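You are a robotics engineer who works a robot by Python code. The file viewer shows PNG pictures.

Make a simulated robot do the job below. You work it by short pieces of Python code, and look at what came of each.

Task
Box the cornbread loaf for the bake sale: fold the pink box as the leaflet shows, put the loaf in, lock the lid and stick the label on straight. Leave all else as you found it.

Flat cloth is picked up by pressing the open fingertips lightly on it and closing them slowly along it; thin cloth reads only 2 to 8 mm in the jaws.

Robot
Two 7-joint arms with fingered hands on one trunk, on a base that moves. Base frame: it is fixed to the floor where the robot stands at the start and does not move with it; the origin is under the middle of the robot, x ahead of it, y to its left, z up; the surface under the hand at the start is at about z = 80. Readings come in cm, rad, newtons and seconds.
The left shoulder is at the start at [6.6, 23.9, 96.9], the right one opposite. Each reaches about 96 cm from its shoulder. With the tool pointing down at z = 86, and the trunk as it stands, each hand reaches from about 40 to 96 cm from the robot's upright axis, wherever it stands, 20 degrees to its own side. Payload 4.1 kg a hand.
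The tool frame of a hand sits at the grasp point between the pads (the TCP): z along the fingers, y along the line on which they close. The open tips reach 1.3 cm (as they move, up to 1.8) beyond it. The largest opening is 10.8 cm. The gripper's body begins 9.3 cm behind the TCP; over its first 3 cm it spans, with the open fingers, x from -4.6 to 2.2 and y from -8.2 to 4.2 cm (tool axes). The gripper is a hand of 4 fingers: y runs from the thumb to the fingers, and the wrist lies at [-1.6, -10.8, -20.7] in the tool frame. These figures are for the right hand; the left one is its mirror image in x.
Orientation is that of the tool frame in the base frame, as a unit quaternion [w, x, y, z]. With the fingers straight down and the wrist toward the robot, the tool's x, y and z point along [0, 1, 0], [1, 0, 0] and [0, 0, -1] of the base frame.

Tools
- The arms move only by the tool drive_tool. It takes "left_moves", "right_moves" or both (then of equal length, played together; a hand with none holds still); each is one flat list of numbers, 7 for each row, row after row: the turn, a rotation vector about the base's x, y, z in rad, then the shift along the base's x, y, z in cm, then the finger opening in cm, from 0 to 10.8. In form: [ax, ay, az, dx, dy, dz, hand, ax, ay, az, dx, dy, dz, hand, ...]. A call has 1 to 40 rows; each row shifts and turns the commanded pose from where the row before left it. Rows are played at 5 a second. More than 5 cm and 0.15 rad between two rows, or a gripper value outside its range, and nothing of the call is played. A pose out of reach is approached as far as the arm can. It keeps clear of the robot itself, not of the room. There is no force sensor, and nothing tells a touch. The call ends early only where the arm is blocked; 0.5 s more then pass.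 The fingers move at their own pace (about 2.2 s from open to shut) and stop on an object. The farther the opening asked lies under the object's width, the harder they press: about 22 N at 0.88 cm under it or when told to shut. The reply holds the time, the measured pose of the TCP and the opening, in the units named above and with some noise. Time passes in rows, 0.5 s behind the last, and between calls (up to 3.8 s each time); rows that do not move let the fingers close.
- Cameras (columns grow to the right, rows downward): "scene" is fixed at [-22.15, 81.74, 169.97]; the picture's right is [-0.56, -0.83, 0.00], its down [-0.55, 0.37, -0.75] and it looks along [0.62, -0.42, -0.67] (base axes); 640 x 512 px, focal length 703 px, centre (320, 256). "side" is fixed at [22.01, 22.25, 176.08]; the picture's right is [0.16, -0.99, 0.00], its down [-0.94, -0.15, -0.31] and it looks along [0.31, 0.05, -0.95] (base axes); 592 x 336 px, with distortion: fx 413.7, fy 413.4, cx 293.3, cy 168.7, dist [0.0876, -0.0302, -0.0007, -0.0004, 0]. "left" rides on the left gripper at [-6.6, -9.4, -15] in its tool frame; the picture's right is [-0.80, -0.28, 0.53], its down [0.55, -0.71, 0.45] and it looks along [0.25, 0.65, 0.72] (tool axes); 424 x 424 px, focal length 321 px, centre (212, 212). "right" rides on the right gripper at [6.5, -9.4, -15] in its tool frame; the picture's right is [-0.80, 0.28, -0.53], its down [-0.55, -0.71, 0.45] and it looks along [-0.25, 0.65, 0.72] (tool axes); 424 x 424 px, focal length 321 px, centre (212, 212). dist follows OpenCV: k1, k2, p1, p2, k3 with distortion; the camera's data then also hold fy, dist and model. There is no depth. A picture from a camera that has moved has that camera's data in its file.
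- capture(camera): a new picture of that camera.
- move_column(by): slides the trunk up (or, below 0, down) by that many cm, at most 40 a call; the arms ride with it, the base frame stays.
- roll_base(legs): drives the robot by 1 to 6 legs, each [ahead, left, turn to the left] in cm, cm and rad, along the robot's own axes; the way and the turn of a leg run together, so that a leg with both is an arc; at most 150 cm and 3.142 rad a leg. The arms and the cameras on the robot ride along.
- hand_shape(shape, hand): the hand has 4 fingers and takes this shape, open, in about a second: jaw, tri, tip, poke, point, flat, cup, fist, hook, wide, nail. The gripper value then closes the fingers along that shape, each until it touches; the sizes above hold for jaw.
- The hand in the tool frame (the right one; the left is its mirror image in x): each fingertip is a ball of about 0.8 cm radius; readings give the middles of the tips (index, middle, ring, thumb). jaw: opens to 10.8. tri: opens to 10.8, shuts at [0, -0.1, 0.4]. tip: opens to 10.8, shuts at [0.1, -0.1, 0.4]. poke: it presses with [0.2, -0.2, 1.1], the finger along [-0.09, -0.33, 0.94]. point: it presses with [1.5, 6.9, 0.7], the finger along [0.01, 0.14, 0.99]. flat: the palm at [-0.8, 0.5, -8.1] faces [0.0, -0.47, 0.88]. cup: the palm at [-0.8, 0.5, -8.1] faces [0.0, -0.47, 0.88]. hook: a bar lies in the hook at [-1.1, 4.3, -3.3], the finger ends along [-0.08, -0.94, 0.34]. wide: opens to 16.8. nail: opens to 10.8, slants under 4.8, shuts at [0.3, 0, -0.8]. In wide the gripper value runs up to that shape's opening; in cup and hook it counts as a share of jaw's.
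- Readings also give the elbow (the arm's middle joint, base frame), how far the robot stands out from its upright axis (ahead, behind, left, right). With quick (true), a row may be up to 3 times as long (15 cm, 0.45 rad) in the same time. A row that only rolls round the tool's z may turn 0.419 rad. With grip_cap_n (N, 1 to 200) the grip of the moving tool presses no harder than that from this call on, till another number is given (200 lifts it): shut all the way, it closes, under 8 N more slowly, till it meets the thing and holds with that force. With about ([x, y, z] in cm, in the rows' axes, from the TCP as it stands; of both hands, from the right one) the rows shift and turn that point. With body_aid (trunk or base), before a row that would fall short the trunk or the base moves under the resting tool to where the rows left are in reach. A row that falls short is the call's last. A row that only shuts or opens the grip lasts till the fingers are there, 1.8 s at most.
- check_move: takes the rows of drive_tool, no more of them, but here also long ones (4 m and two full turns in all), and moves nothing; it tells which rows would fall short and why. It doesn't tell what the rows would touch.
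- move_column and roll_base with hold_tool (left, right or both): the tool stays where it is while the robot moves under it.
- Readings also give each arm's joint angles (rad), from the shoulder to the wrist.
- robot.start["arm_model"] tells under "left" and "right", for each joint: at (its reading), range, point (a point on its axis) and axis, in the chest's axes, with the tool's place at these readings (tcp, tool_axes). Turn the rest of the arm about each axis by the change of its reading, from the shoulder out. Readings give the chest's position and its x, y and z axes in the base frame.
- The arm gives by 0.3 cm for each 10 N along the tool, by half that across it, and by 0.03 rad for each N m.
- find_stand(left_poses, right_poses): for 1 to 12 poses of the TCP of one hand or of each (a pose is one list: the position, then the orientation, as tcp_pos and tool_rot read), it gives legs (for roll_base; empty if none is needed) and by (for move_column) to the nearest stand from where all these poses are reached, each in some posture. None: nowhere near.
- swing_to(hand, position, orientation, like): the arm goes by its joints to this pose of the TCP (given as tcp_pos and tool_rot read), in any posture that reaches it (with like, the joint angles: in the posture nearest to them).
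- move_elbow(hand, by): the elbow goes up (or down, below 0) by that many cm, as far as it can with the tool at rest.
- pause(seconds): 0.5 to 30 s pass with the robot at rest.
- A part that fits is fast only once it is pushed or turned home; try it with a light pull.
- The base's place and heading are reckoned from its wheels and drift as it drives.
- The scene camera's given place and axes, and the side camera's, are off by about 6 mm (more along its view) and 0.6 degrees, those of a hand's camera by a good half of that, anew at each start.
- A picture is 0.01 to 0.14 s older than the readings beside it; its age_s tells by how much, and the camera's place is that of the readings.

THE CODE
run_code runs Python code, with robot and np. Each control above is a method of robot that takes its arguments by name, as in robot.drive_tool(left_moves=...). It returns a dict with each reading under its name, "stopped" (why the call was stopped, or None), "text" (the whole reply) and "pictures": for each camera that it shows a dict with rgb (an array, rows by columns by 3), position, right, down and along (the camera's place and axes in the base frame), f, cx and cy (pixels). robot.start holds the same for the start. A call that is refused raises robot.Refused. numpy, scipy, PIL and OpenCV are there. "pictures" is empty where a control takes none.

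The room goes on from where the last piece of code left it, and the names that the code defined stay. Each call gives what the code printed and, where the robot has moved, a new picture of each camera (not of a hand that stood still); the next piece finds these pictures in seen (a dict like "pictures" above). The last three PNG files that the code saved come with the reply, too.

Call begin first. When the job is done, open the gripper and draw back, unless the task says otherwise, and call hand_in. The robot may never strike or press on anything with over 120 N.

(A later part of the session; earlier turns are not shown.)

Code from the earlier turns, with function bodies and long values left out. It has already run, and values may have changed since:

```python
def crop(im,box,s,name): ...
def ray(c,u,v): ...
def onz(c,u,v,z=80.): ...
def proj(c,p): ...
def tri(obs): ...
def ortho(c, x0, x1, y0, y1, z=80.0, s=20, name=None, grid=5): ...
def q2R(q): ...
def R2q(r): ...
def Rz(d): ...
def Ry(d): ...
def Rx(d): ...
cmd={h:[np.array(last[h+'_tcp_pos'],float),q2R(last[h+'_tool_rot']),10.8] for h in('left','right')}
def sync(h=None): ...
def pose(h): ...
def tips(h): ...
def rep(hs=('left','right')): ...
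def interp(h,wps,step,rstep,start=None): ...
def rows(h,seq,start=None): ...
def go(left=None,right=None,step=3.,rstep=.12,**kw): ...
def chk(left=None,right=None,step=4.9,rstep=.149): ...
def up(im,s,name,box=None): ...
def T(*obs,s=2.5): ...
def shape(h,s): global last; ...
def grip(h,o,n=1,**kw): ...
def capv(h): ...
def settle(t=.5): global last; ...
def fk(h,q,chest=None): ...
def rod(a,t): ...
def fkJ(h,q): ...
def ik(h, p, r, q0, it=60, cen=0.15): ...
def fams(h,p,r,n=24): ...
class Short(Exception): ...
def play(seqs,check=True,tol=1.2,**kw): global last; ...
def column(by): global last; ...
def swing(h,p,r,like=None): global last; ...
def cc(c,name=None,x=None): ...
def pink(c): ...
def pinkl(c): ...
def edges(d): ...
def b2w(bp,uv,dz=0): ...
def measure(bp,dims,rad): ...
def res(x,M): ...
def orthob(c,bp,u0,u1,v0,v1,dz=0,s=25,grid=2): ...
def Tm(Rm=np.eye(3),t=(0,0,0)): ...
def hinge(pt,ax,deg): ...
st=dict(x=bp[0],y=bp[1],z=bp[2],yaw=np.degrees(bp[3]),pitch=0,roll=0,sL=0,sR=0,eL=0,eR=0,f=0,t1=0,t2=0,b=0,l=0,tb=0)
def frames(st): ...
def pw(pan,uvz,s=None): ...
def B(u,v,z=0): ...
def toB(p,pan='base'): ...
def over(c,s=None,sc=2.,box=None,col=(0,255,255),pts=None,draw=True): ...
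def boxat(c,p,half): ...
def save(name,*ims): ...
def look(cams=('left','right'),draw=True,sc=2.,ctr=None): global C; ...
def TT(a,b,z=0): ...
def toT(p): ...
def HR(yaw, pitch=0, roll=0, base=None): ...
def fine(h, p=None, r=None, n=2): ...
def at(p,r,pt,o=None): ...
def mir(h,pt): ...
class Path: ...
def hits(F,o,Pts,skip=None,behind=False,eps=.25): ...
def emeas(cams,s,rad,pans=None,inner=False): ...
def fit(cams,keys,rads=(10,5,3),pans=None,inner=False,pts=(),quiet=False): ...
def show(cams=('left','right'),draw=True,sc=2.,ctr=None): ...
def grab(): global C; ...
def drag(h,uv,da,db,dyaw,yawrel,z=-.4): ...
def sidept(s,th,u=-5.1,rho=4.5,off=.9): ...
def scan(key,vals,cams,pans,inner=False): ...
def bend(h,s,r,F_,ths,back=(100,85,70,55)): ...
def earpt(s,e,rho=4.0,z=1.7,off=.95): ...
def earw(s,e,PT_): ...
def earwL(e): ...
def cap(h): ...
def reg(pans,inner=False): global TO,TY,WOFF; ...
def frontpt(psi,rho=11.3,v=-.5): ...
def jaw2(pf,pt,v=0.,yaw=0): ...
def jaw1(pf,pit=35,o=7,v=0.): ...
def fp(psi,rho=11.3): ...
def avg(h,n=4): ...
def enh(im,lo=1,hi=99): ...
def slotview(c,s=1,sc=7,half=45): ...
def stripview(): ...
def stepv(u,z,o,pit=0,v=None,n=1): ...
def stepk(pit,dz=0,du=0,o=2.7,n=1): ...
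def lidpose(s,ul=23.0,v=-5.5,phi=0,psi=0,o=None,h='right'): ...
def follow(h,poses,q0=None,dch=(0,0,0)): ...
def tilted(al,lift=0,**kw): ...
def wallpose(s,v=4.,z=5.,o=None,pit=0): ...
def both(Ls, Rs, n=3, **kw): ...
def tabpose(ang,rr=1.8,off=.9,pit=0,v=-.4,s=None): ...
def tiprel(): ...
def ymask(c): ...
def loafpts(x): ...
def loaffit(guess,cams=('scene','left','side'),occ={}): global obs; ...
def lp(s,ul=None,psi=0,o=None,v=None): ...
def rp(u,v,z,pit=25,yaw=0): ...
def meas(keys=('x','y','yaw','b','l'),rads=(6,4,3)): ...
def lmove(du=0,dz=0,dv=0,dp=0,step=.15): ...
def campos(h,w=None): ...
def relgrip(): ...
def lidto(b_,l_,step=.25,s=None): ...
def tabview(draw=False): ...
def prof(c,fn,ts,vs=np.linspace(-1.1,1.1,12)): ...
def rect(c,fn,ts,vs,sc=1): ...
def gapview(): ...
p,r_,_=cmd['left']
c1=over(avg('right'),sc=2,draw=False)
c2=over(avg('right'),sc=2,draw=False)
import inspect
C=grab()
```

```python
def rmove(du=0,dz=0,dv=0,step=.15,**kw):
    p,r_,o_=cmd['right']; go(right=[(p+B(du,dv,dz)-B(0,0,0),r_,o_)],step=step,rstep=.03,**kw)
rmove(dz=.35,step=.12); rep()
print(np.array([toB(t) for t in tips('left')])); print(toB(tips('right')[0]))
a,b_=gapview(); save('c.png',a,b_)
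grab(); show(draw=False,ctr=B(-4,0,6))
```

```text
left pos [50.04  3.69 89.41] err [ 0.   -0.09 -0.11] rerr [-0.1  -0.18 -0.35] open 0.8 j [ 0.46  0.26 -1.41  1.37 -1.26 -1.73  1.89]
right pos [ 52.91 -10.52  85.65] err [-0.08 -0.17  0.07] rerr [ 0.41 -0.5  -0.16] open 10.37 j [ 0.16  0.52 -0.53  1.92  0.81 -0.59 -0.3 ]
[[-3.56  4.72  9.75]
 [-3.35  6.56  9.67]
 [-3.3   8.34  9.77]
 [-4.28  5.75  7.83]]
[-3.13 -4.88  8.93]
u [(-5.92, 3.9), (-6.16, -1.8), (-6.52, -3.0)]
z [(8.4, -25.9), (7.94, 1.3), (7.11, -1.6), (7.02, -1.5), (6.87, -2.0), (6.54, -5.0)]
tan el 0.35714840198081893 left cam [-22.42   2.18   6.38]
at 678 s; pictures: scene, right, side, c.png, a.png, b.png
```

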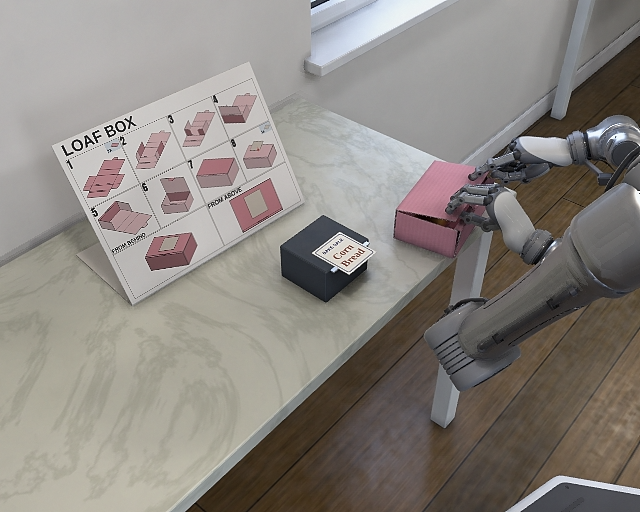

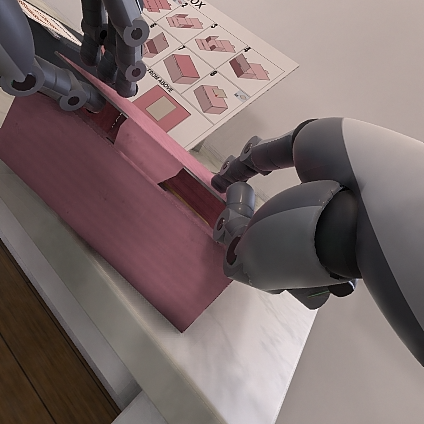

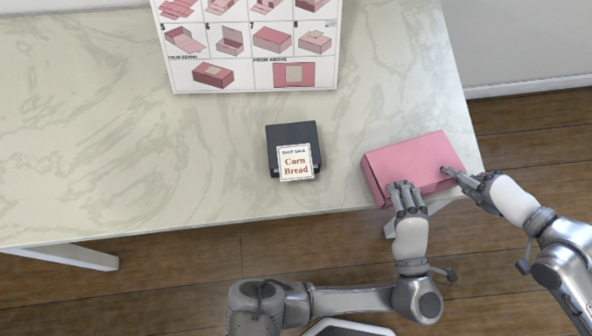

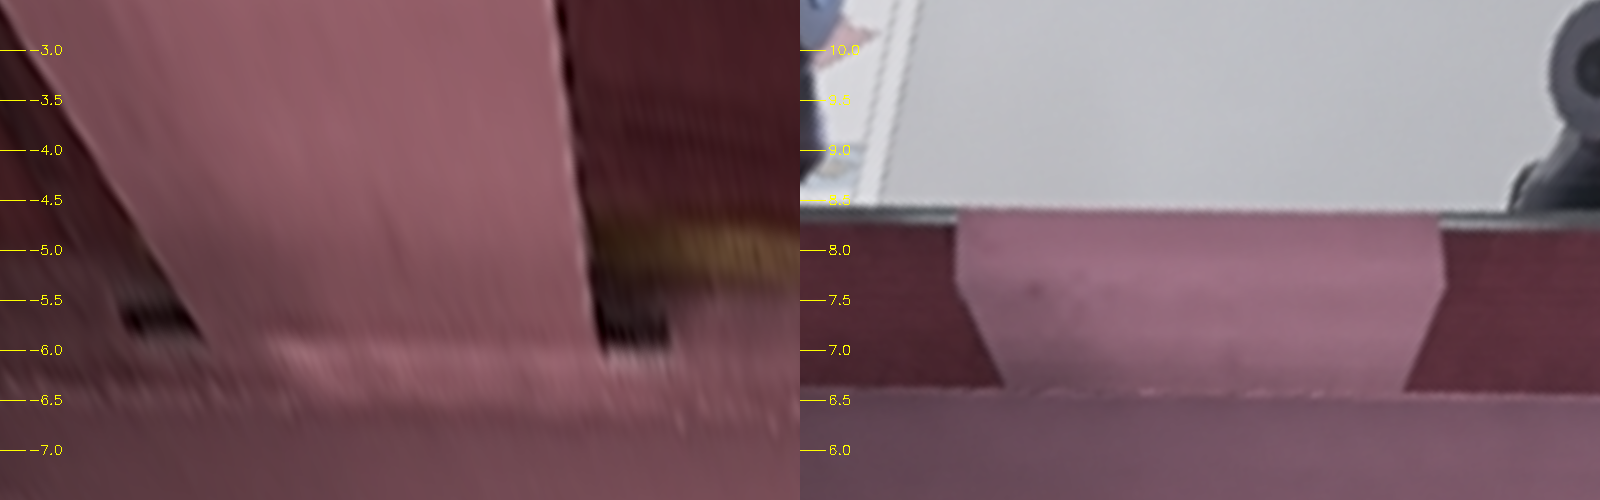

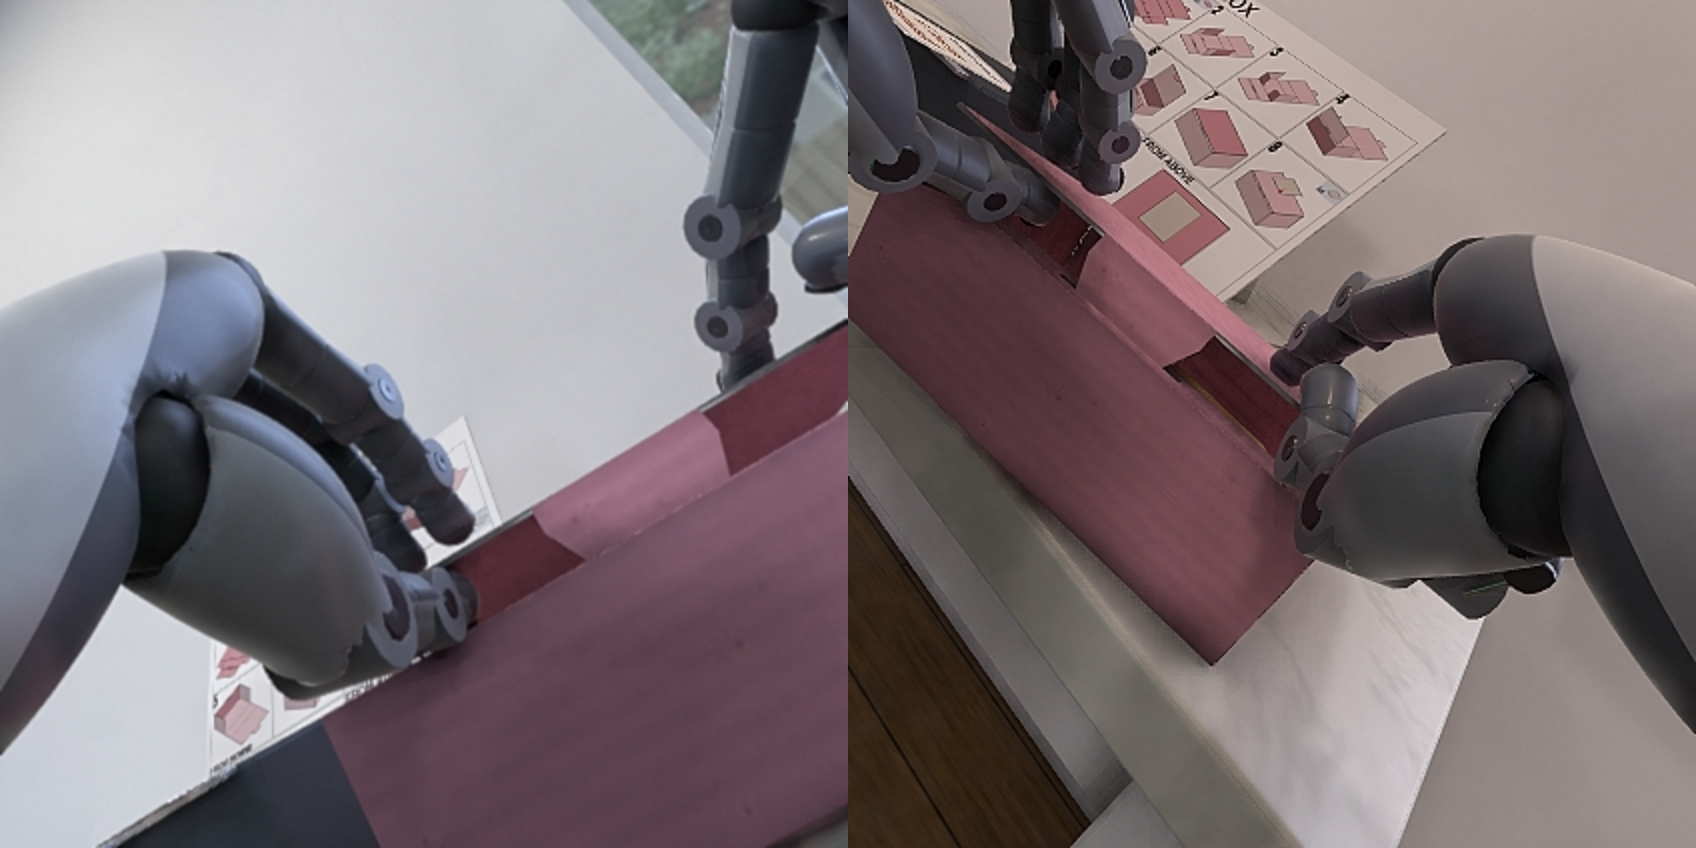

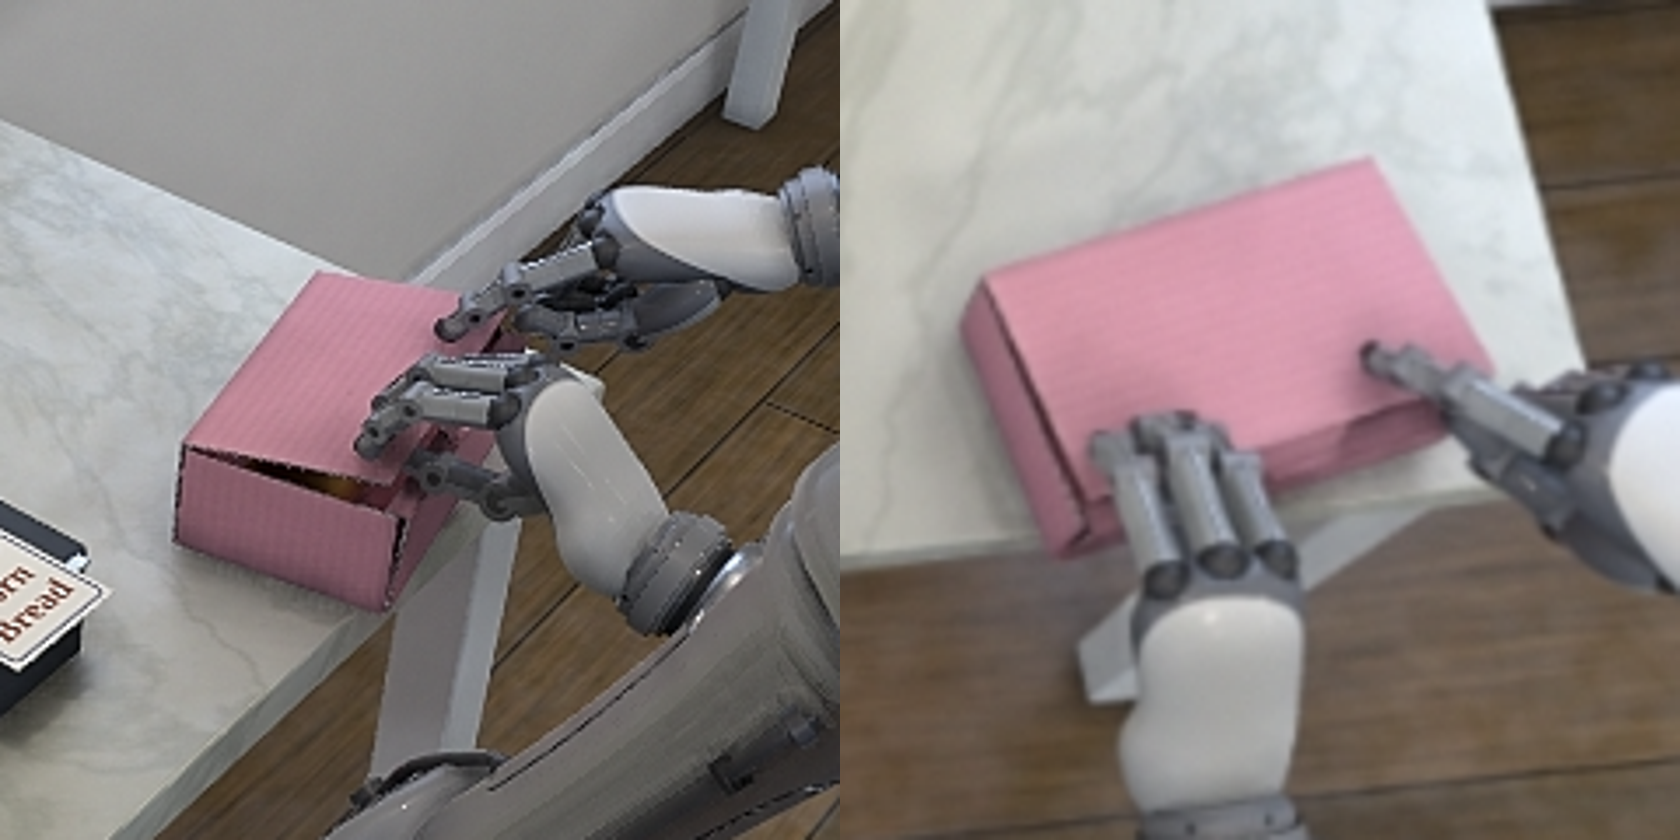

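```python
rmove(dz=.12,step=.12)
lmove(du=-.7,dz=-.05,step=.12); rep()
print(np.array([toB(t) for t in tips('left')])); print(toB(tips('right')[0]))
old=dict(st); meas(); print({k:round(st[k]-old[k],2) for k in ('x','y','yaw','b','l')})
a,b_=gapview(); save('c.png',a,b_)
show(draw=False,ctr=B(-4,0,6))
```

```text
left pos [49.39  3.45 89.23] err [-0.03 -0.   -0.24] rerr [-0.05 -0.22 -0.41] open 0.84 j [ 0.45  0.25 -1.41  1.37 -1.26 -1.73  1.89]
right pos [ 52.93 -10.52  85.71] err [-0.06 -0.17  0.01] rerr [ 0.14 -0.28 -0.17] open 10.36 j [ 0.16  0.52 -0.53  1.92  0.81 -0.6  -0.3 ]
[[-4.25  4.81  9.57]
 [-4.03  6.65  9.49]
 [-3.99  8.43  9.59]
 [-4.86  5.83  7.5 ]]
[-3.15 -4.67  8.92]
fit n 395 med 0.17 {'x': 56.02, 'y': 0.43, 'yaw': 28.57, 'b': 89.64, 'l': 82.03} table [ 6.27 18.57]
{'x': -0.16, 'y': -0.05, 'yaw': 0.94, 'b': -0.25, 'l': -1.47}
u [(-6.59, 3.2), (-6.82, -2.1), (-7.16, -2.1)]
z [(8.53, -27.5), (8.06, 1.3), (7.78, -1.3), (7.1, -1.8), (6.92, -2.3), (6.6, -6.5)]
tan el 0.3585904369703604 left cam [-22.87   2.53   6.45]
at 681 s; pictures: scene, left, side, c.png, a.png, b.png
```

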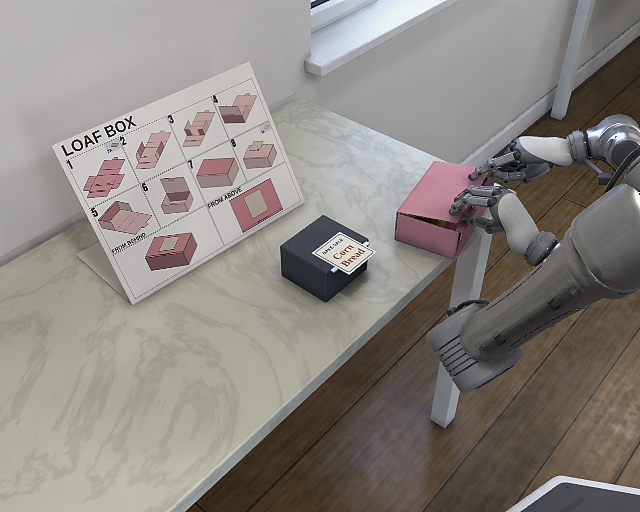

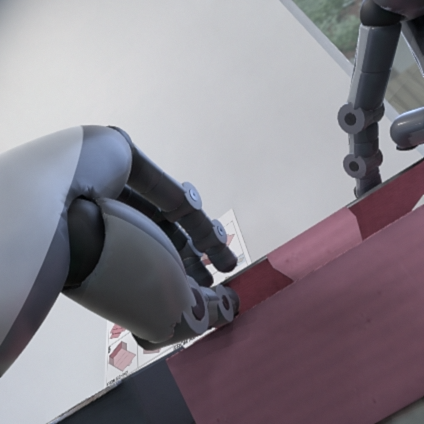

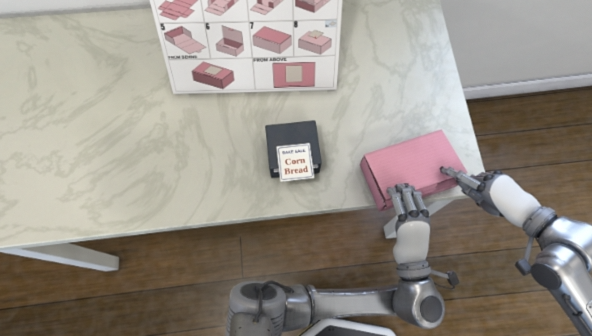

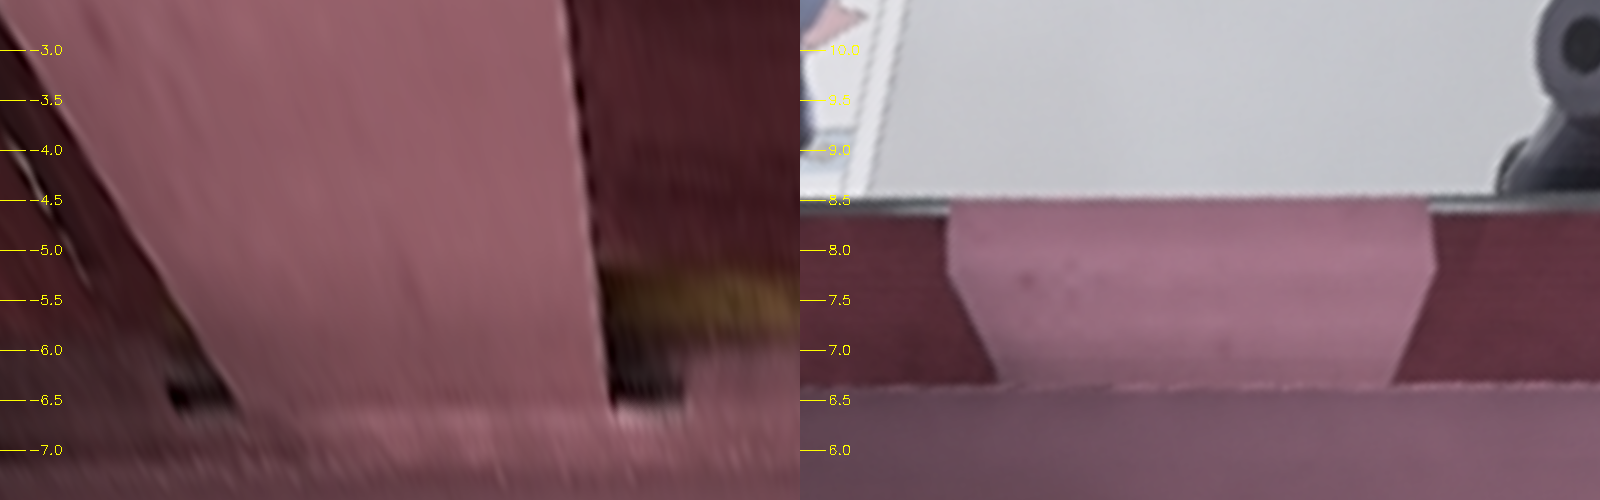

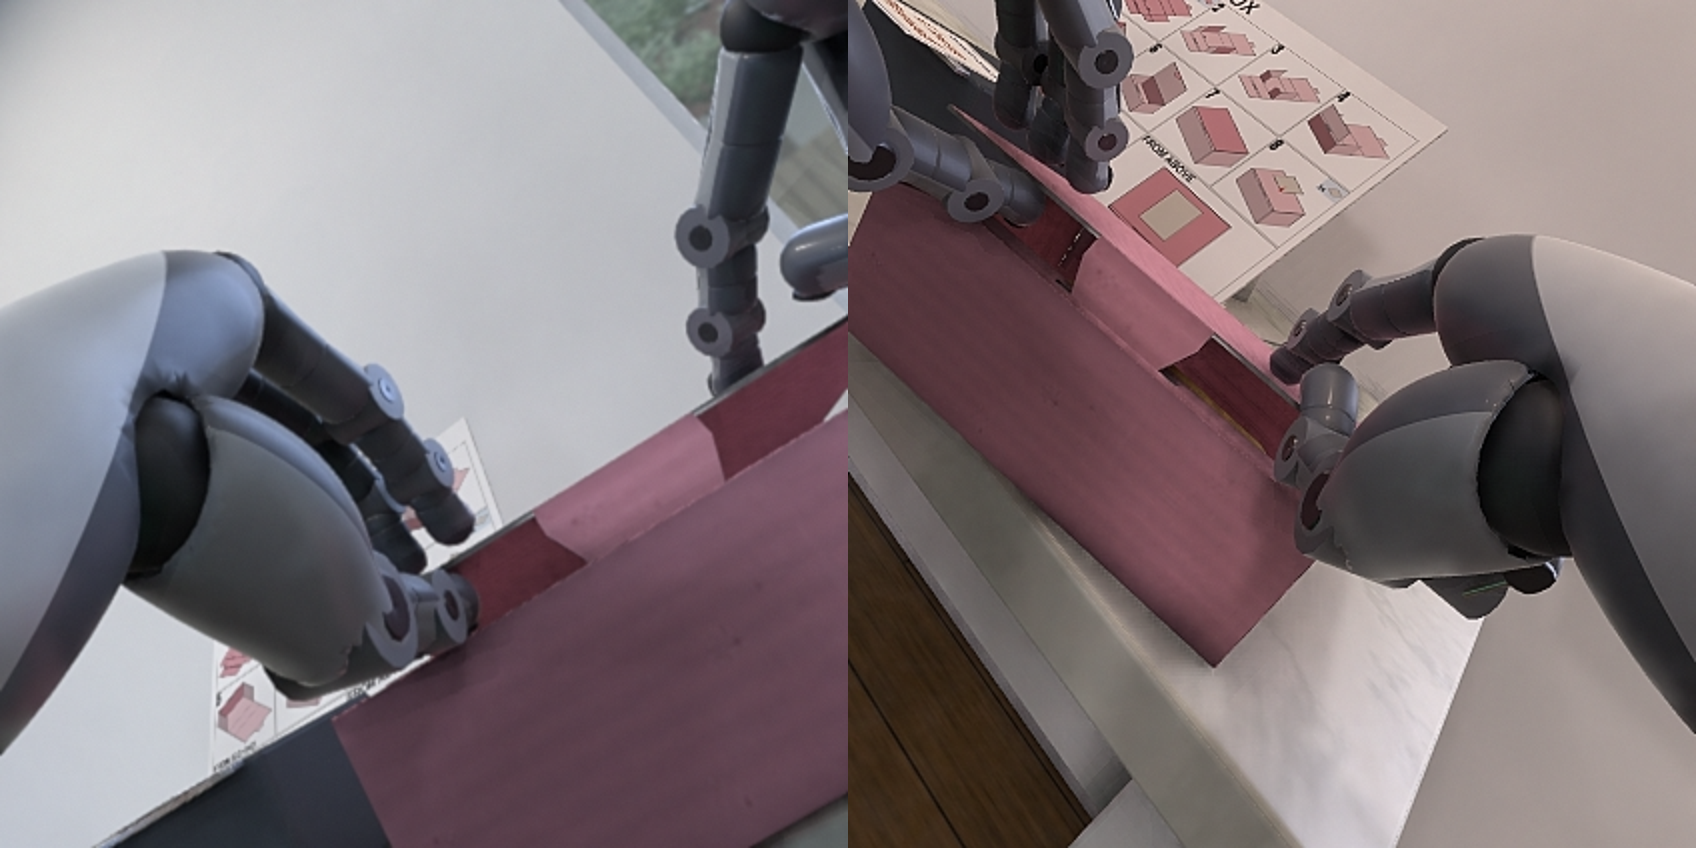

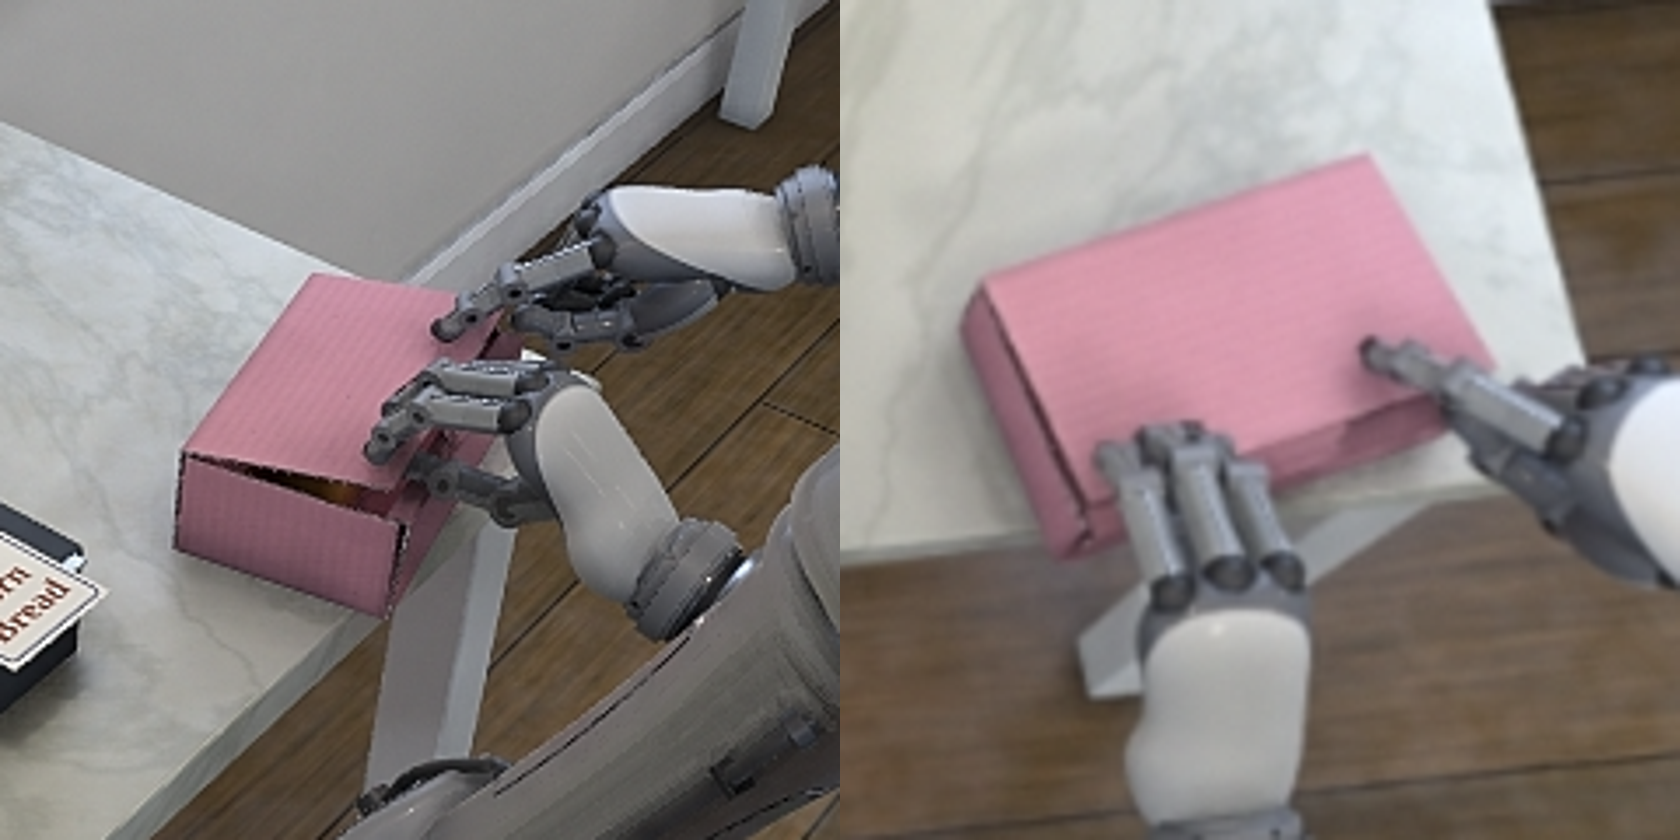

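```python
rmove(dz=.2,step=.1); rep()
cr=avg('right',5); cl=avg('left',5)
th=tips('left')[3]; print(toB(th))
save('c.png',enh(over(cr,sc=9,box=boxat(cr,th,50),draw=False)),enh(over(cl,sc=9,box=boxat(cl,th,50),draw=False)))
a,b_=gapview(); save('a.png',a,b_)
```

```text
left pos [49.39  3.44 89.25] err [-0.03 -0.01 -0.22] rerr [-0.13 -0.23 -0.28] open 1.06 j [ 0.45  0.25 -1.41  1.37 -1.26 -1.73  1.89]
right pos [ 53.06 -10.56  85.95] err [ 0.07 -0.21  0.05] rerr [ 0.03 -0.24 -0.18] open 0.01 j [ 0.16  0.52 -0.53  1.93  0.81 -0.6  -0.29]
[-4.76  5.96  7.44]
u [(-6.58, 2.8), (-6.8, -1.9), (-7.15, -2.5)]
z [(8.61, -26.9), (8.13, 1.3), (7.18, -1.8), (6.92, -1.8), (6.6, -6.9)]
tan el 0.3729821120437061 left cam [-22.89   2.53   6.46]
at 681 s; pictures: scene, right, side, c.png, a.png
```

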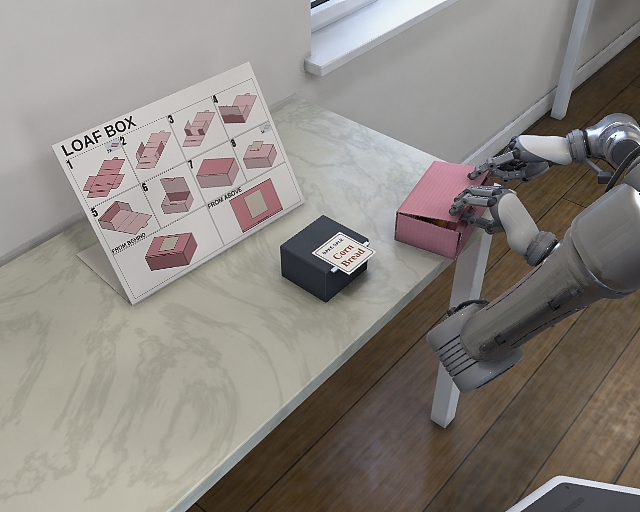

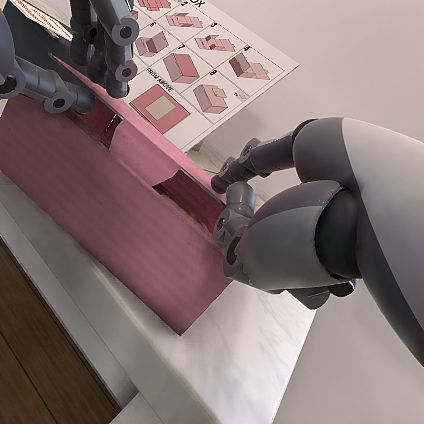

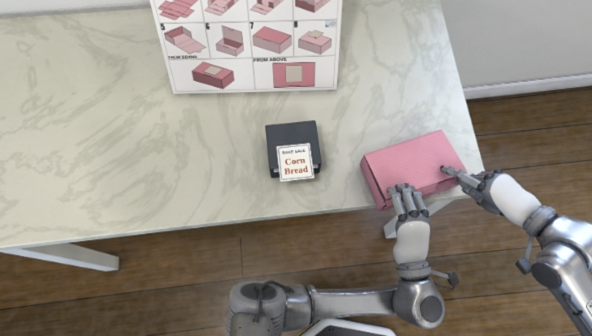

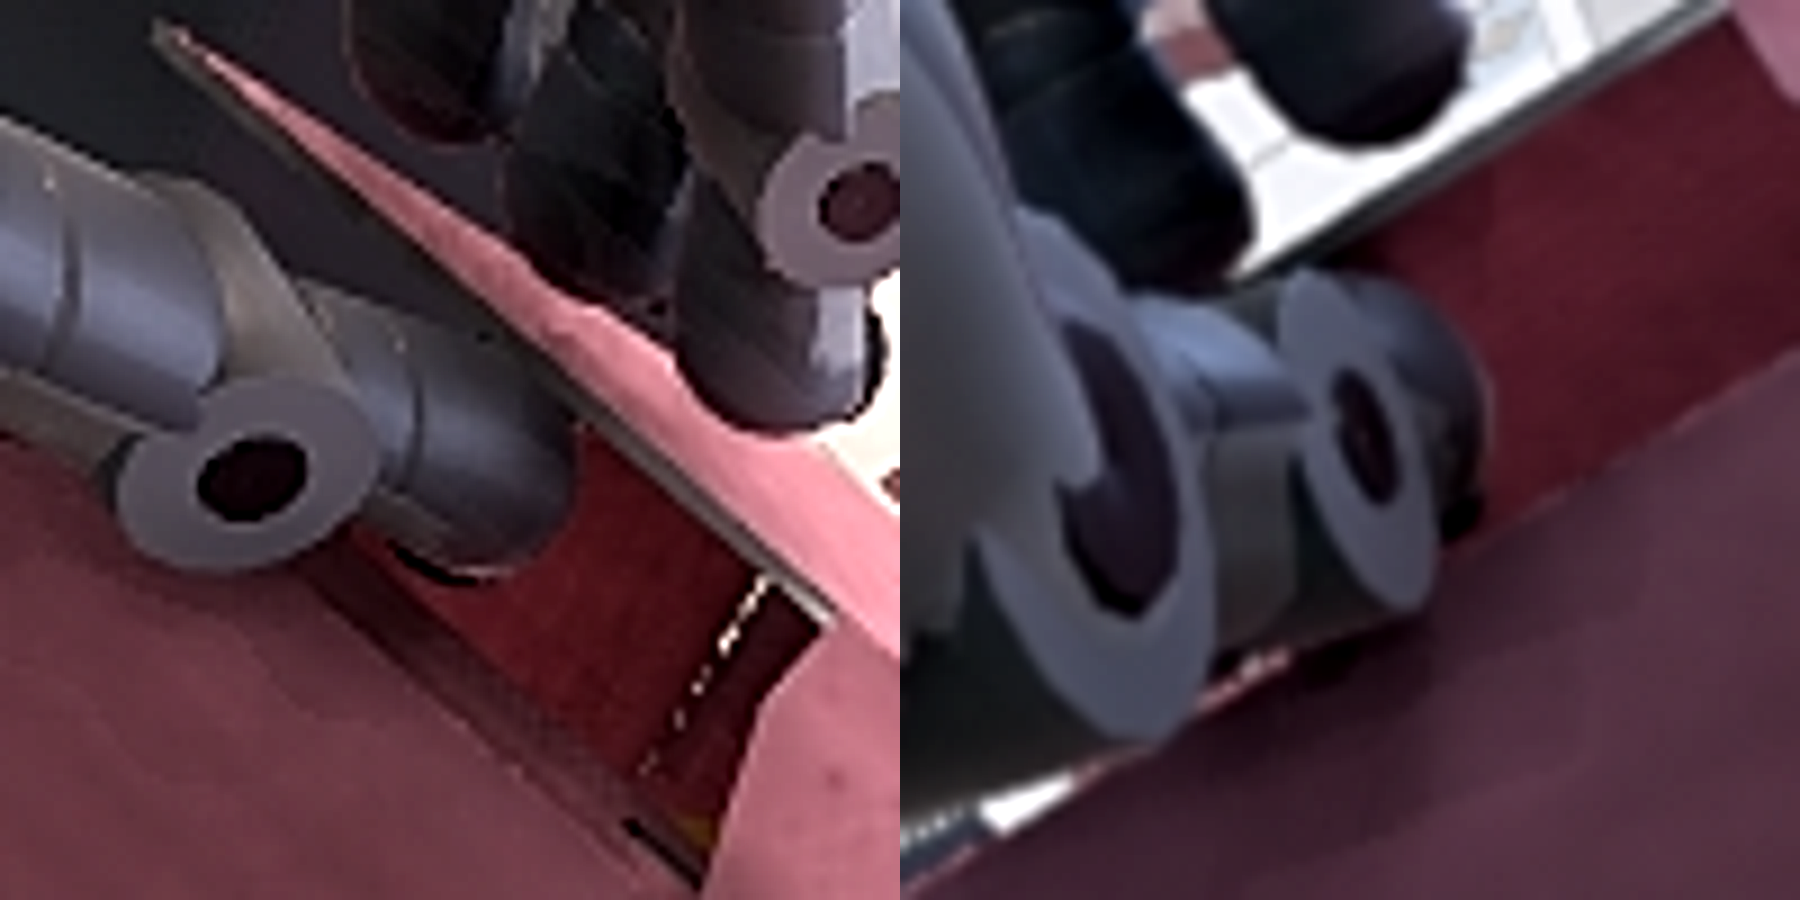

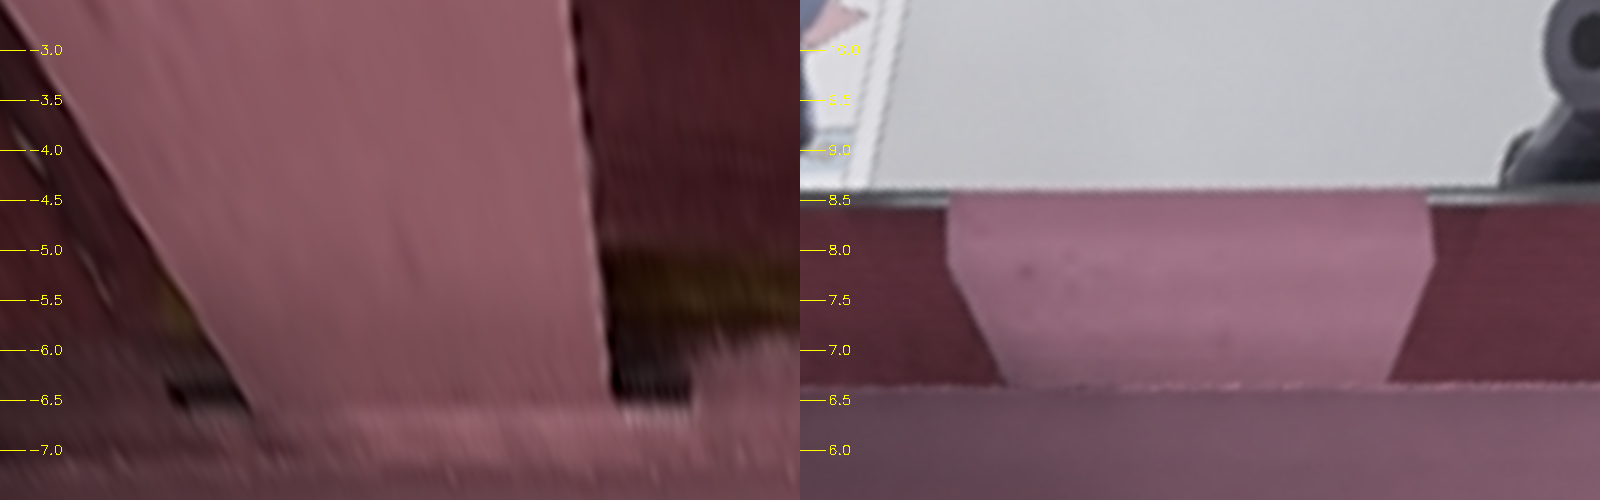

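```python
lmove(du=-.8,dz=.04,step=.12); rep()
print(np.array([toB(t) for t in tips('left')])); print(toB(tips('right')[0]))
old=dict(st); meas(); print({k:round(st[k]-old[k],2) for k in ('x','y','yaw','b','l')})
cr=avg('right',5); cl=avg('left',5)
th=tips('left')[3]; print(toB(th))
save('c.png',enh(over(cr,sc=9,box=boxat(cr,th,50),draw=False)),enh(over(cl,sc=9,box=boxat(cl,th,50),draw=False)))
a,b_=gapview(); save('a.png',a,b_)
```

```text
left pos [48.75  2.99 89.35] err [ 0.03 -0.08 -0.16] rerr [-0.05 -0.22 -0.41] open 1.0 j [ 0.44  0.24 -1.42  1.38 -1.28 -1.74  1.88]
right pos [ 53.07 -10.58  85.95] err [ 0.08 -0.23  0.05] rerr [ 0.03 -0.24 -0.18] open 0.01 j [ 0.16  0.52 -0.53  1.93  0.81 -0.61 -0.29]
[[-4.52  4.66 10.13]
 [-4.08  6.51 10.19]
 [-4.15  8.36 10.32]
 [-5.44  5.75  7.76]]
[-2.91 -4.79  9.25]
fit n 405 med 0.28 {'x': 56.03, 'y': 0.35, 'yaw': 28.66, 'b': 89.04, 'l': 82.03} table [ 6.26 18.49]
{'x': 0.01, 'y': -0.08, 'yaw': 0.09, 'b': -0.6, 'l': -0.01}
[-5.41  5.83  7.76]
u [(-6.57, 3.1), (-6.79, -1.7), (-7.11, -3.9)]
z [(8.64, -26.0), (8.19, 1.3), (6.98, -1.3), (6.77, -1.8), (6.45, -7.8)]
tan el 0.3744591790860563 left cam [-23.61   2.6    6.35]
at 684 s; pictures: scene, left, side, c.png, a.png
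```

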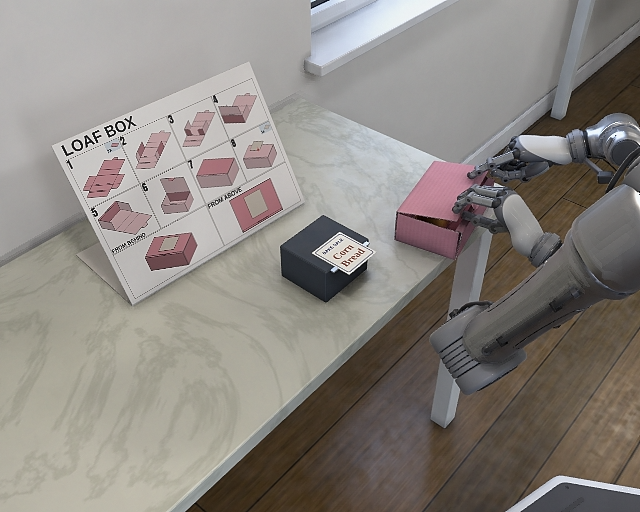

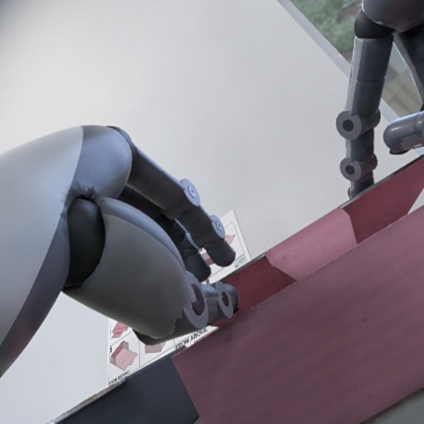

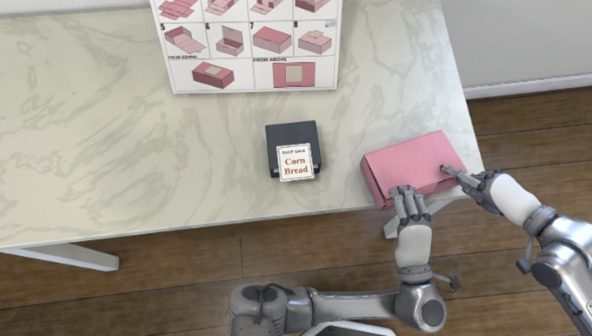

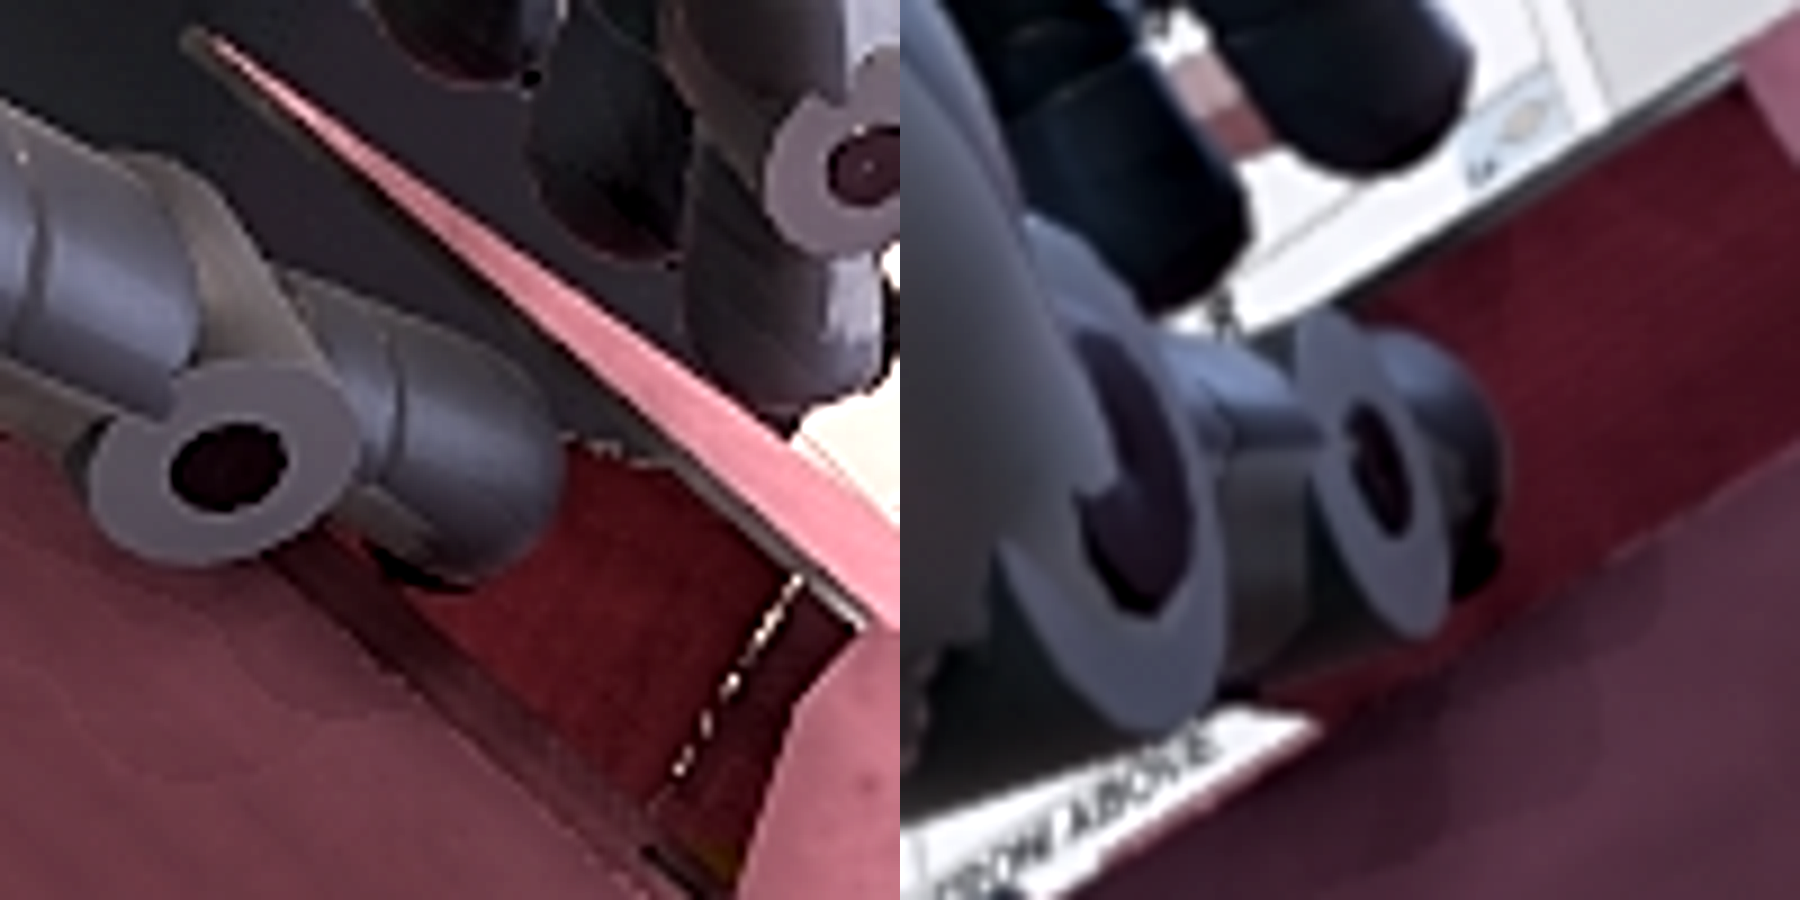

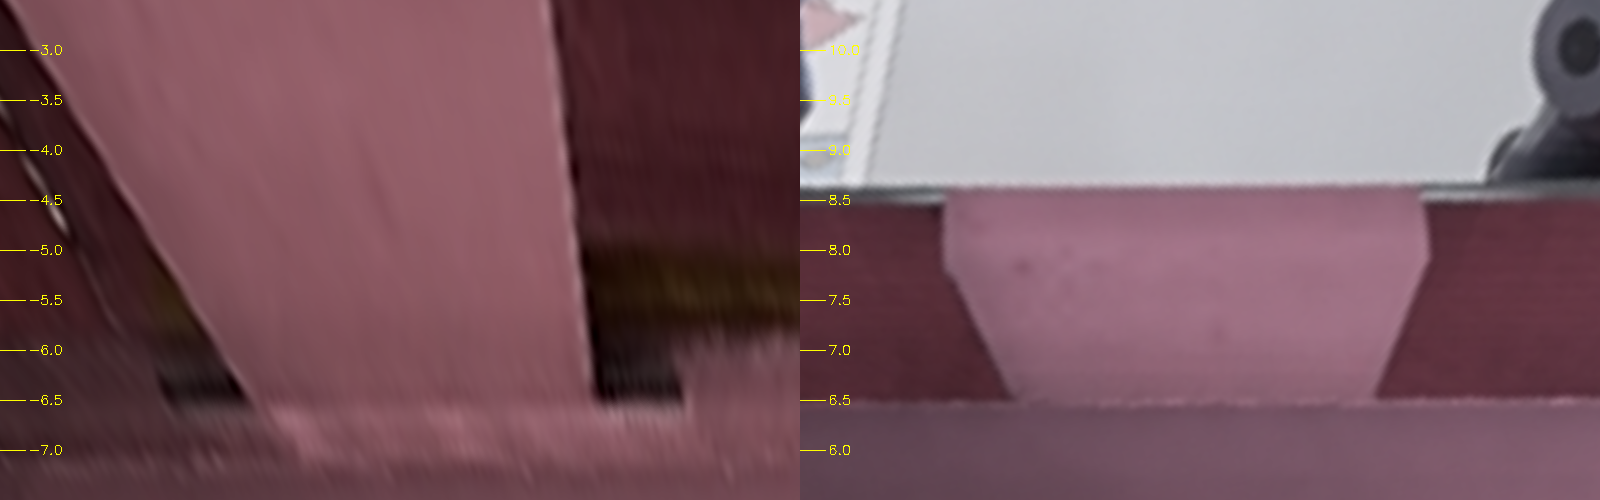

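```python
lmove(du=-1.2,dz=.0,step=.2); lmove(du=-2.3,dz=.2,step=.5)
rmove(dz=-.8,du=-.1,step=.1); rep()
print(np.array([toB(t) for t in tips('left')])); print(toB(tips('right')[0]))
old=dict(st); meas(); print({k:round(st[k]-old[k],2) for k in ('x','y','yaw','b','l')})
a,b_=gapview(); save('c.png',a,b_)
show(draw=False,ctr=B(-4,0,6))
```

```text
left pos [45.77  1.15 89.66] err [ 0.12 -0.24 -0.05] rerr [-0.05 -0.22 -0.41] open 1.0 j [ 0.38  0.2  -1.4   1.4  -1.36 -1.74  1.83]
right pos [ 52.99 -10.66  85.21] err [ 0.09 -0.26  0.11] rerr [ 0.03 -0.24 -0.18] open 0.01 j [ 0.16  0.52 -0.54  1.91  0.81 -0.59 -0.3 ]
[[-7.98  4.55 10.44]
 [-7.55  6.4  10.5 ]
 [-7.61  8.25 10.63]
 [-8.9   5.65  8.07]]
[-2.84 -4.7   8.63]
fit n 433 med 0.18 {'x': 55.93, 'y': 0.38, 'yaw': 28.47, 'b': 89.85, 'l': 84.93} table [ 6.18 18.55]
{'x': -0.1, 'y': 0.03, 'yaw': -0.19, 'b': 0.81, 'l': 2.91}
u [(-6.39, -1.5), (-6.63, 6.3), (-6.86, -2.3), (-7.18, -3.2)]
z [(7.93, -22.4), (7.04, -2.5), (6.86, -1.5), (6.6, 3.8), (6.51, -5.4)]
tan el 0.33246308617886755 left cam [-27.08   2.4    6.7 ]
at 689 s; pictures: scene, right, left, side, c.png, a.png, b.png
```

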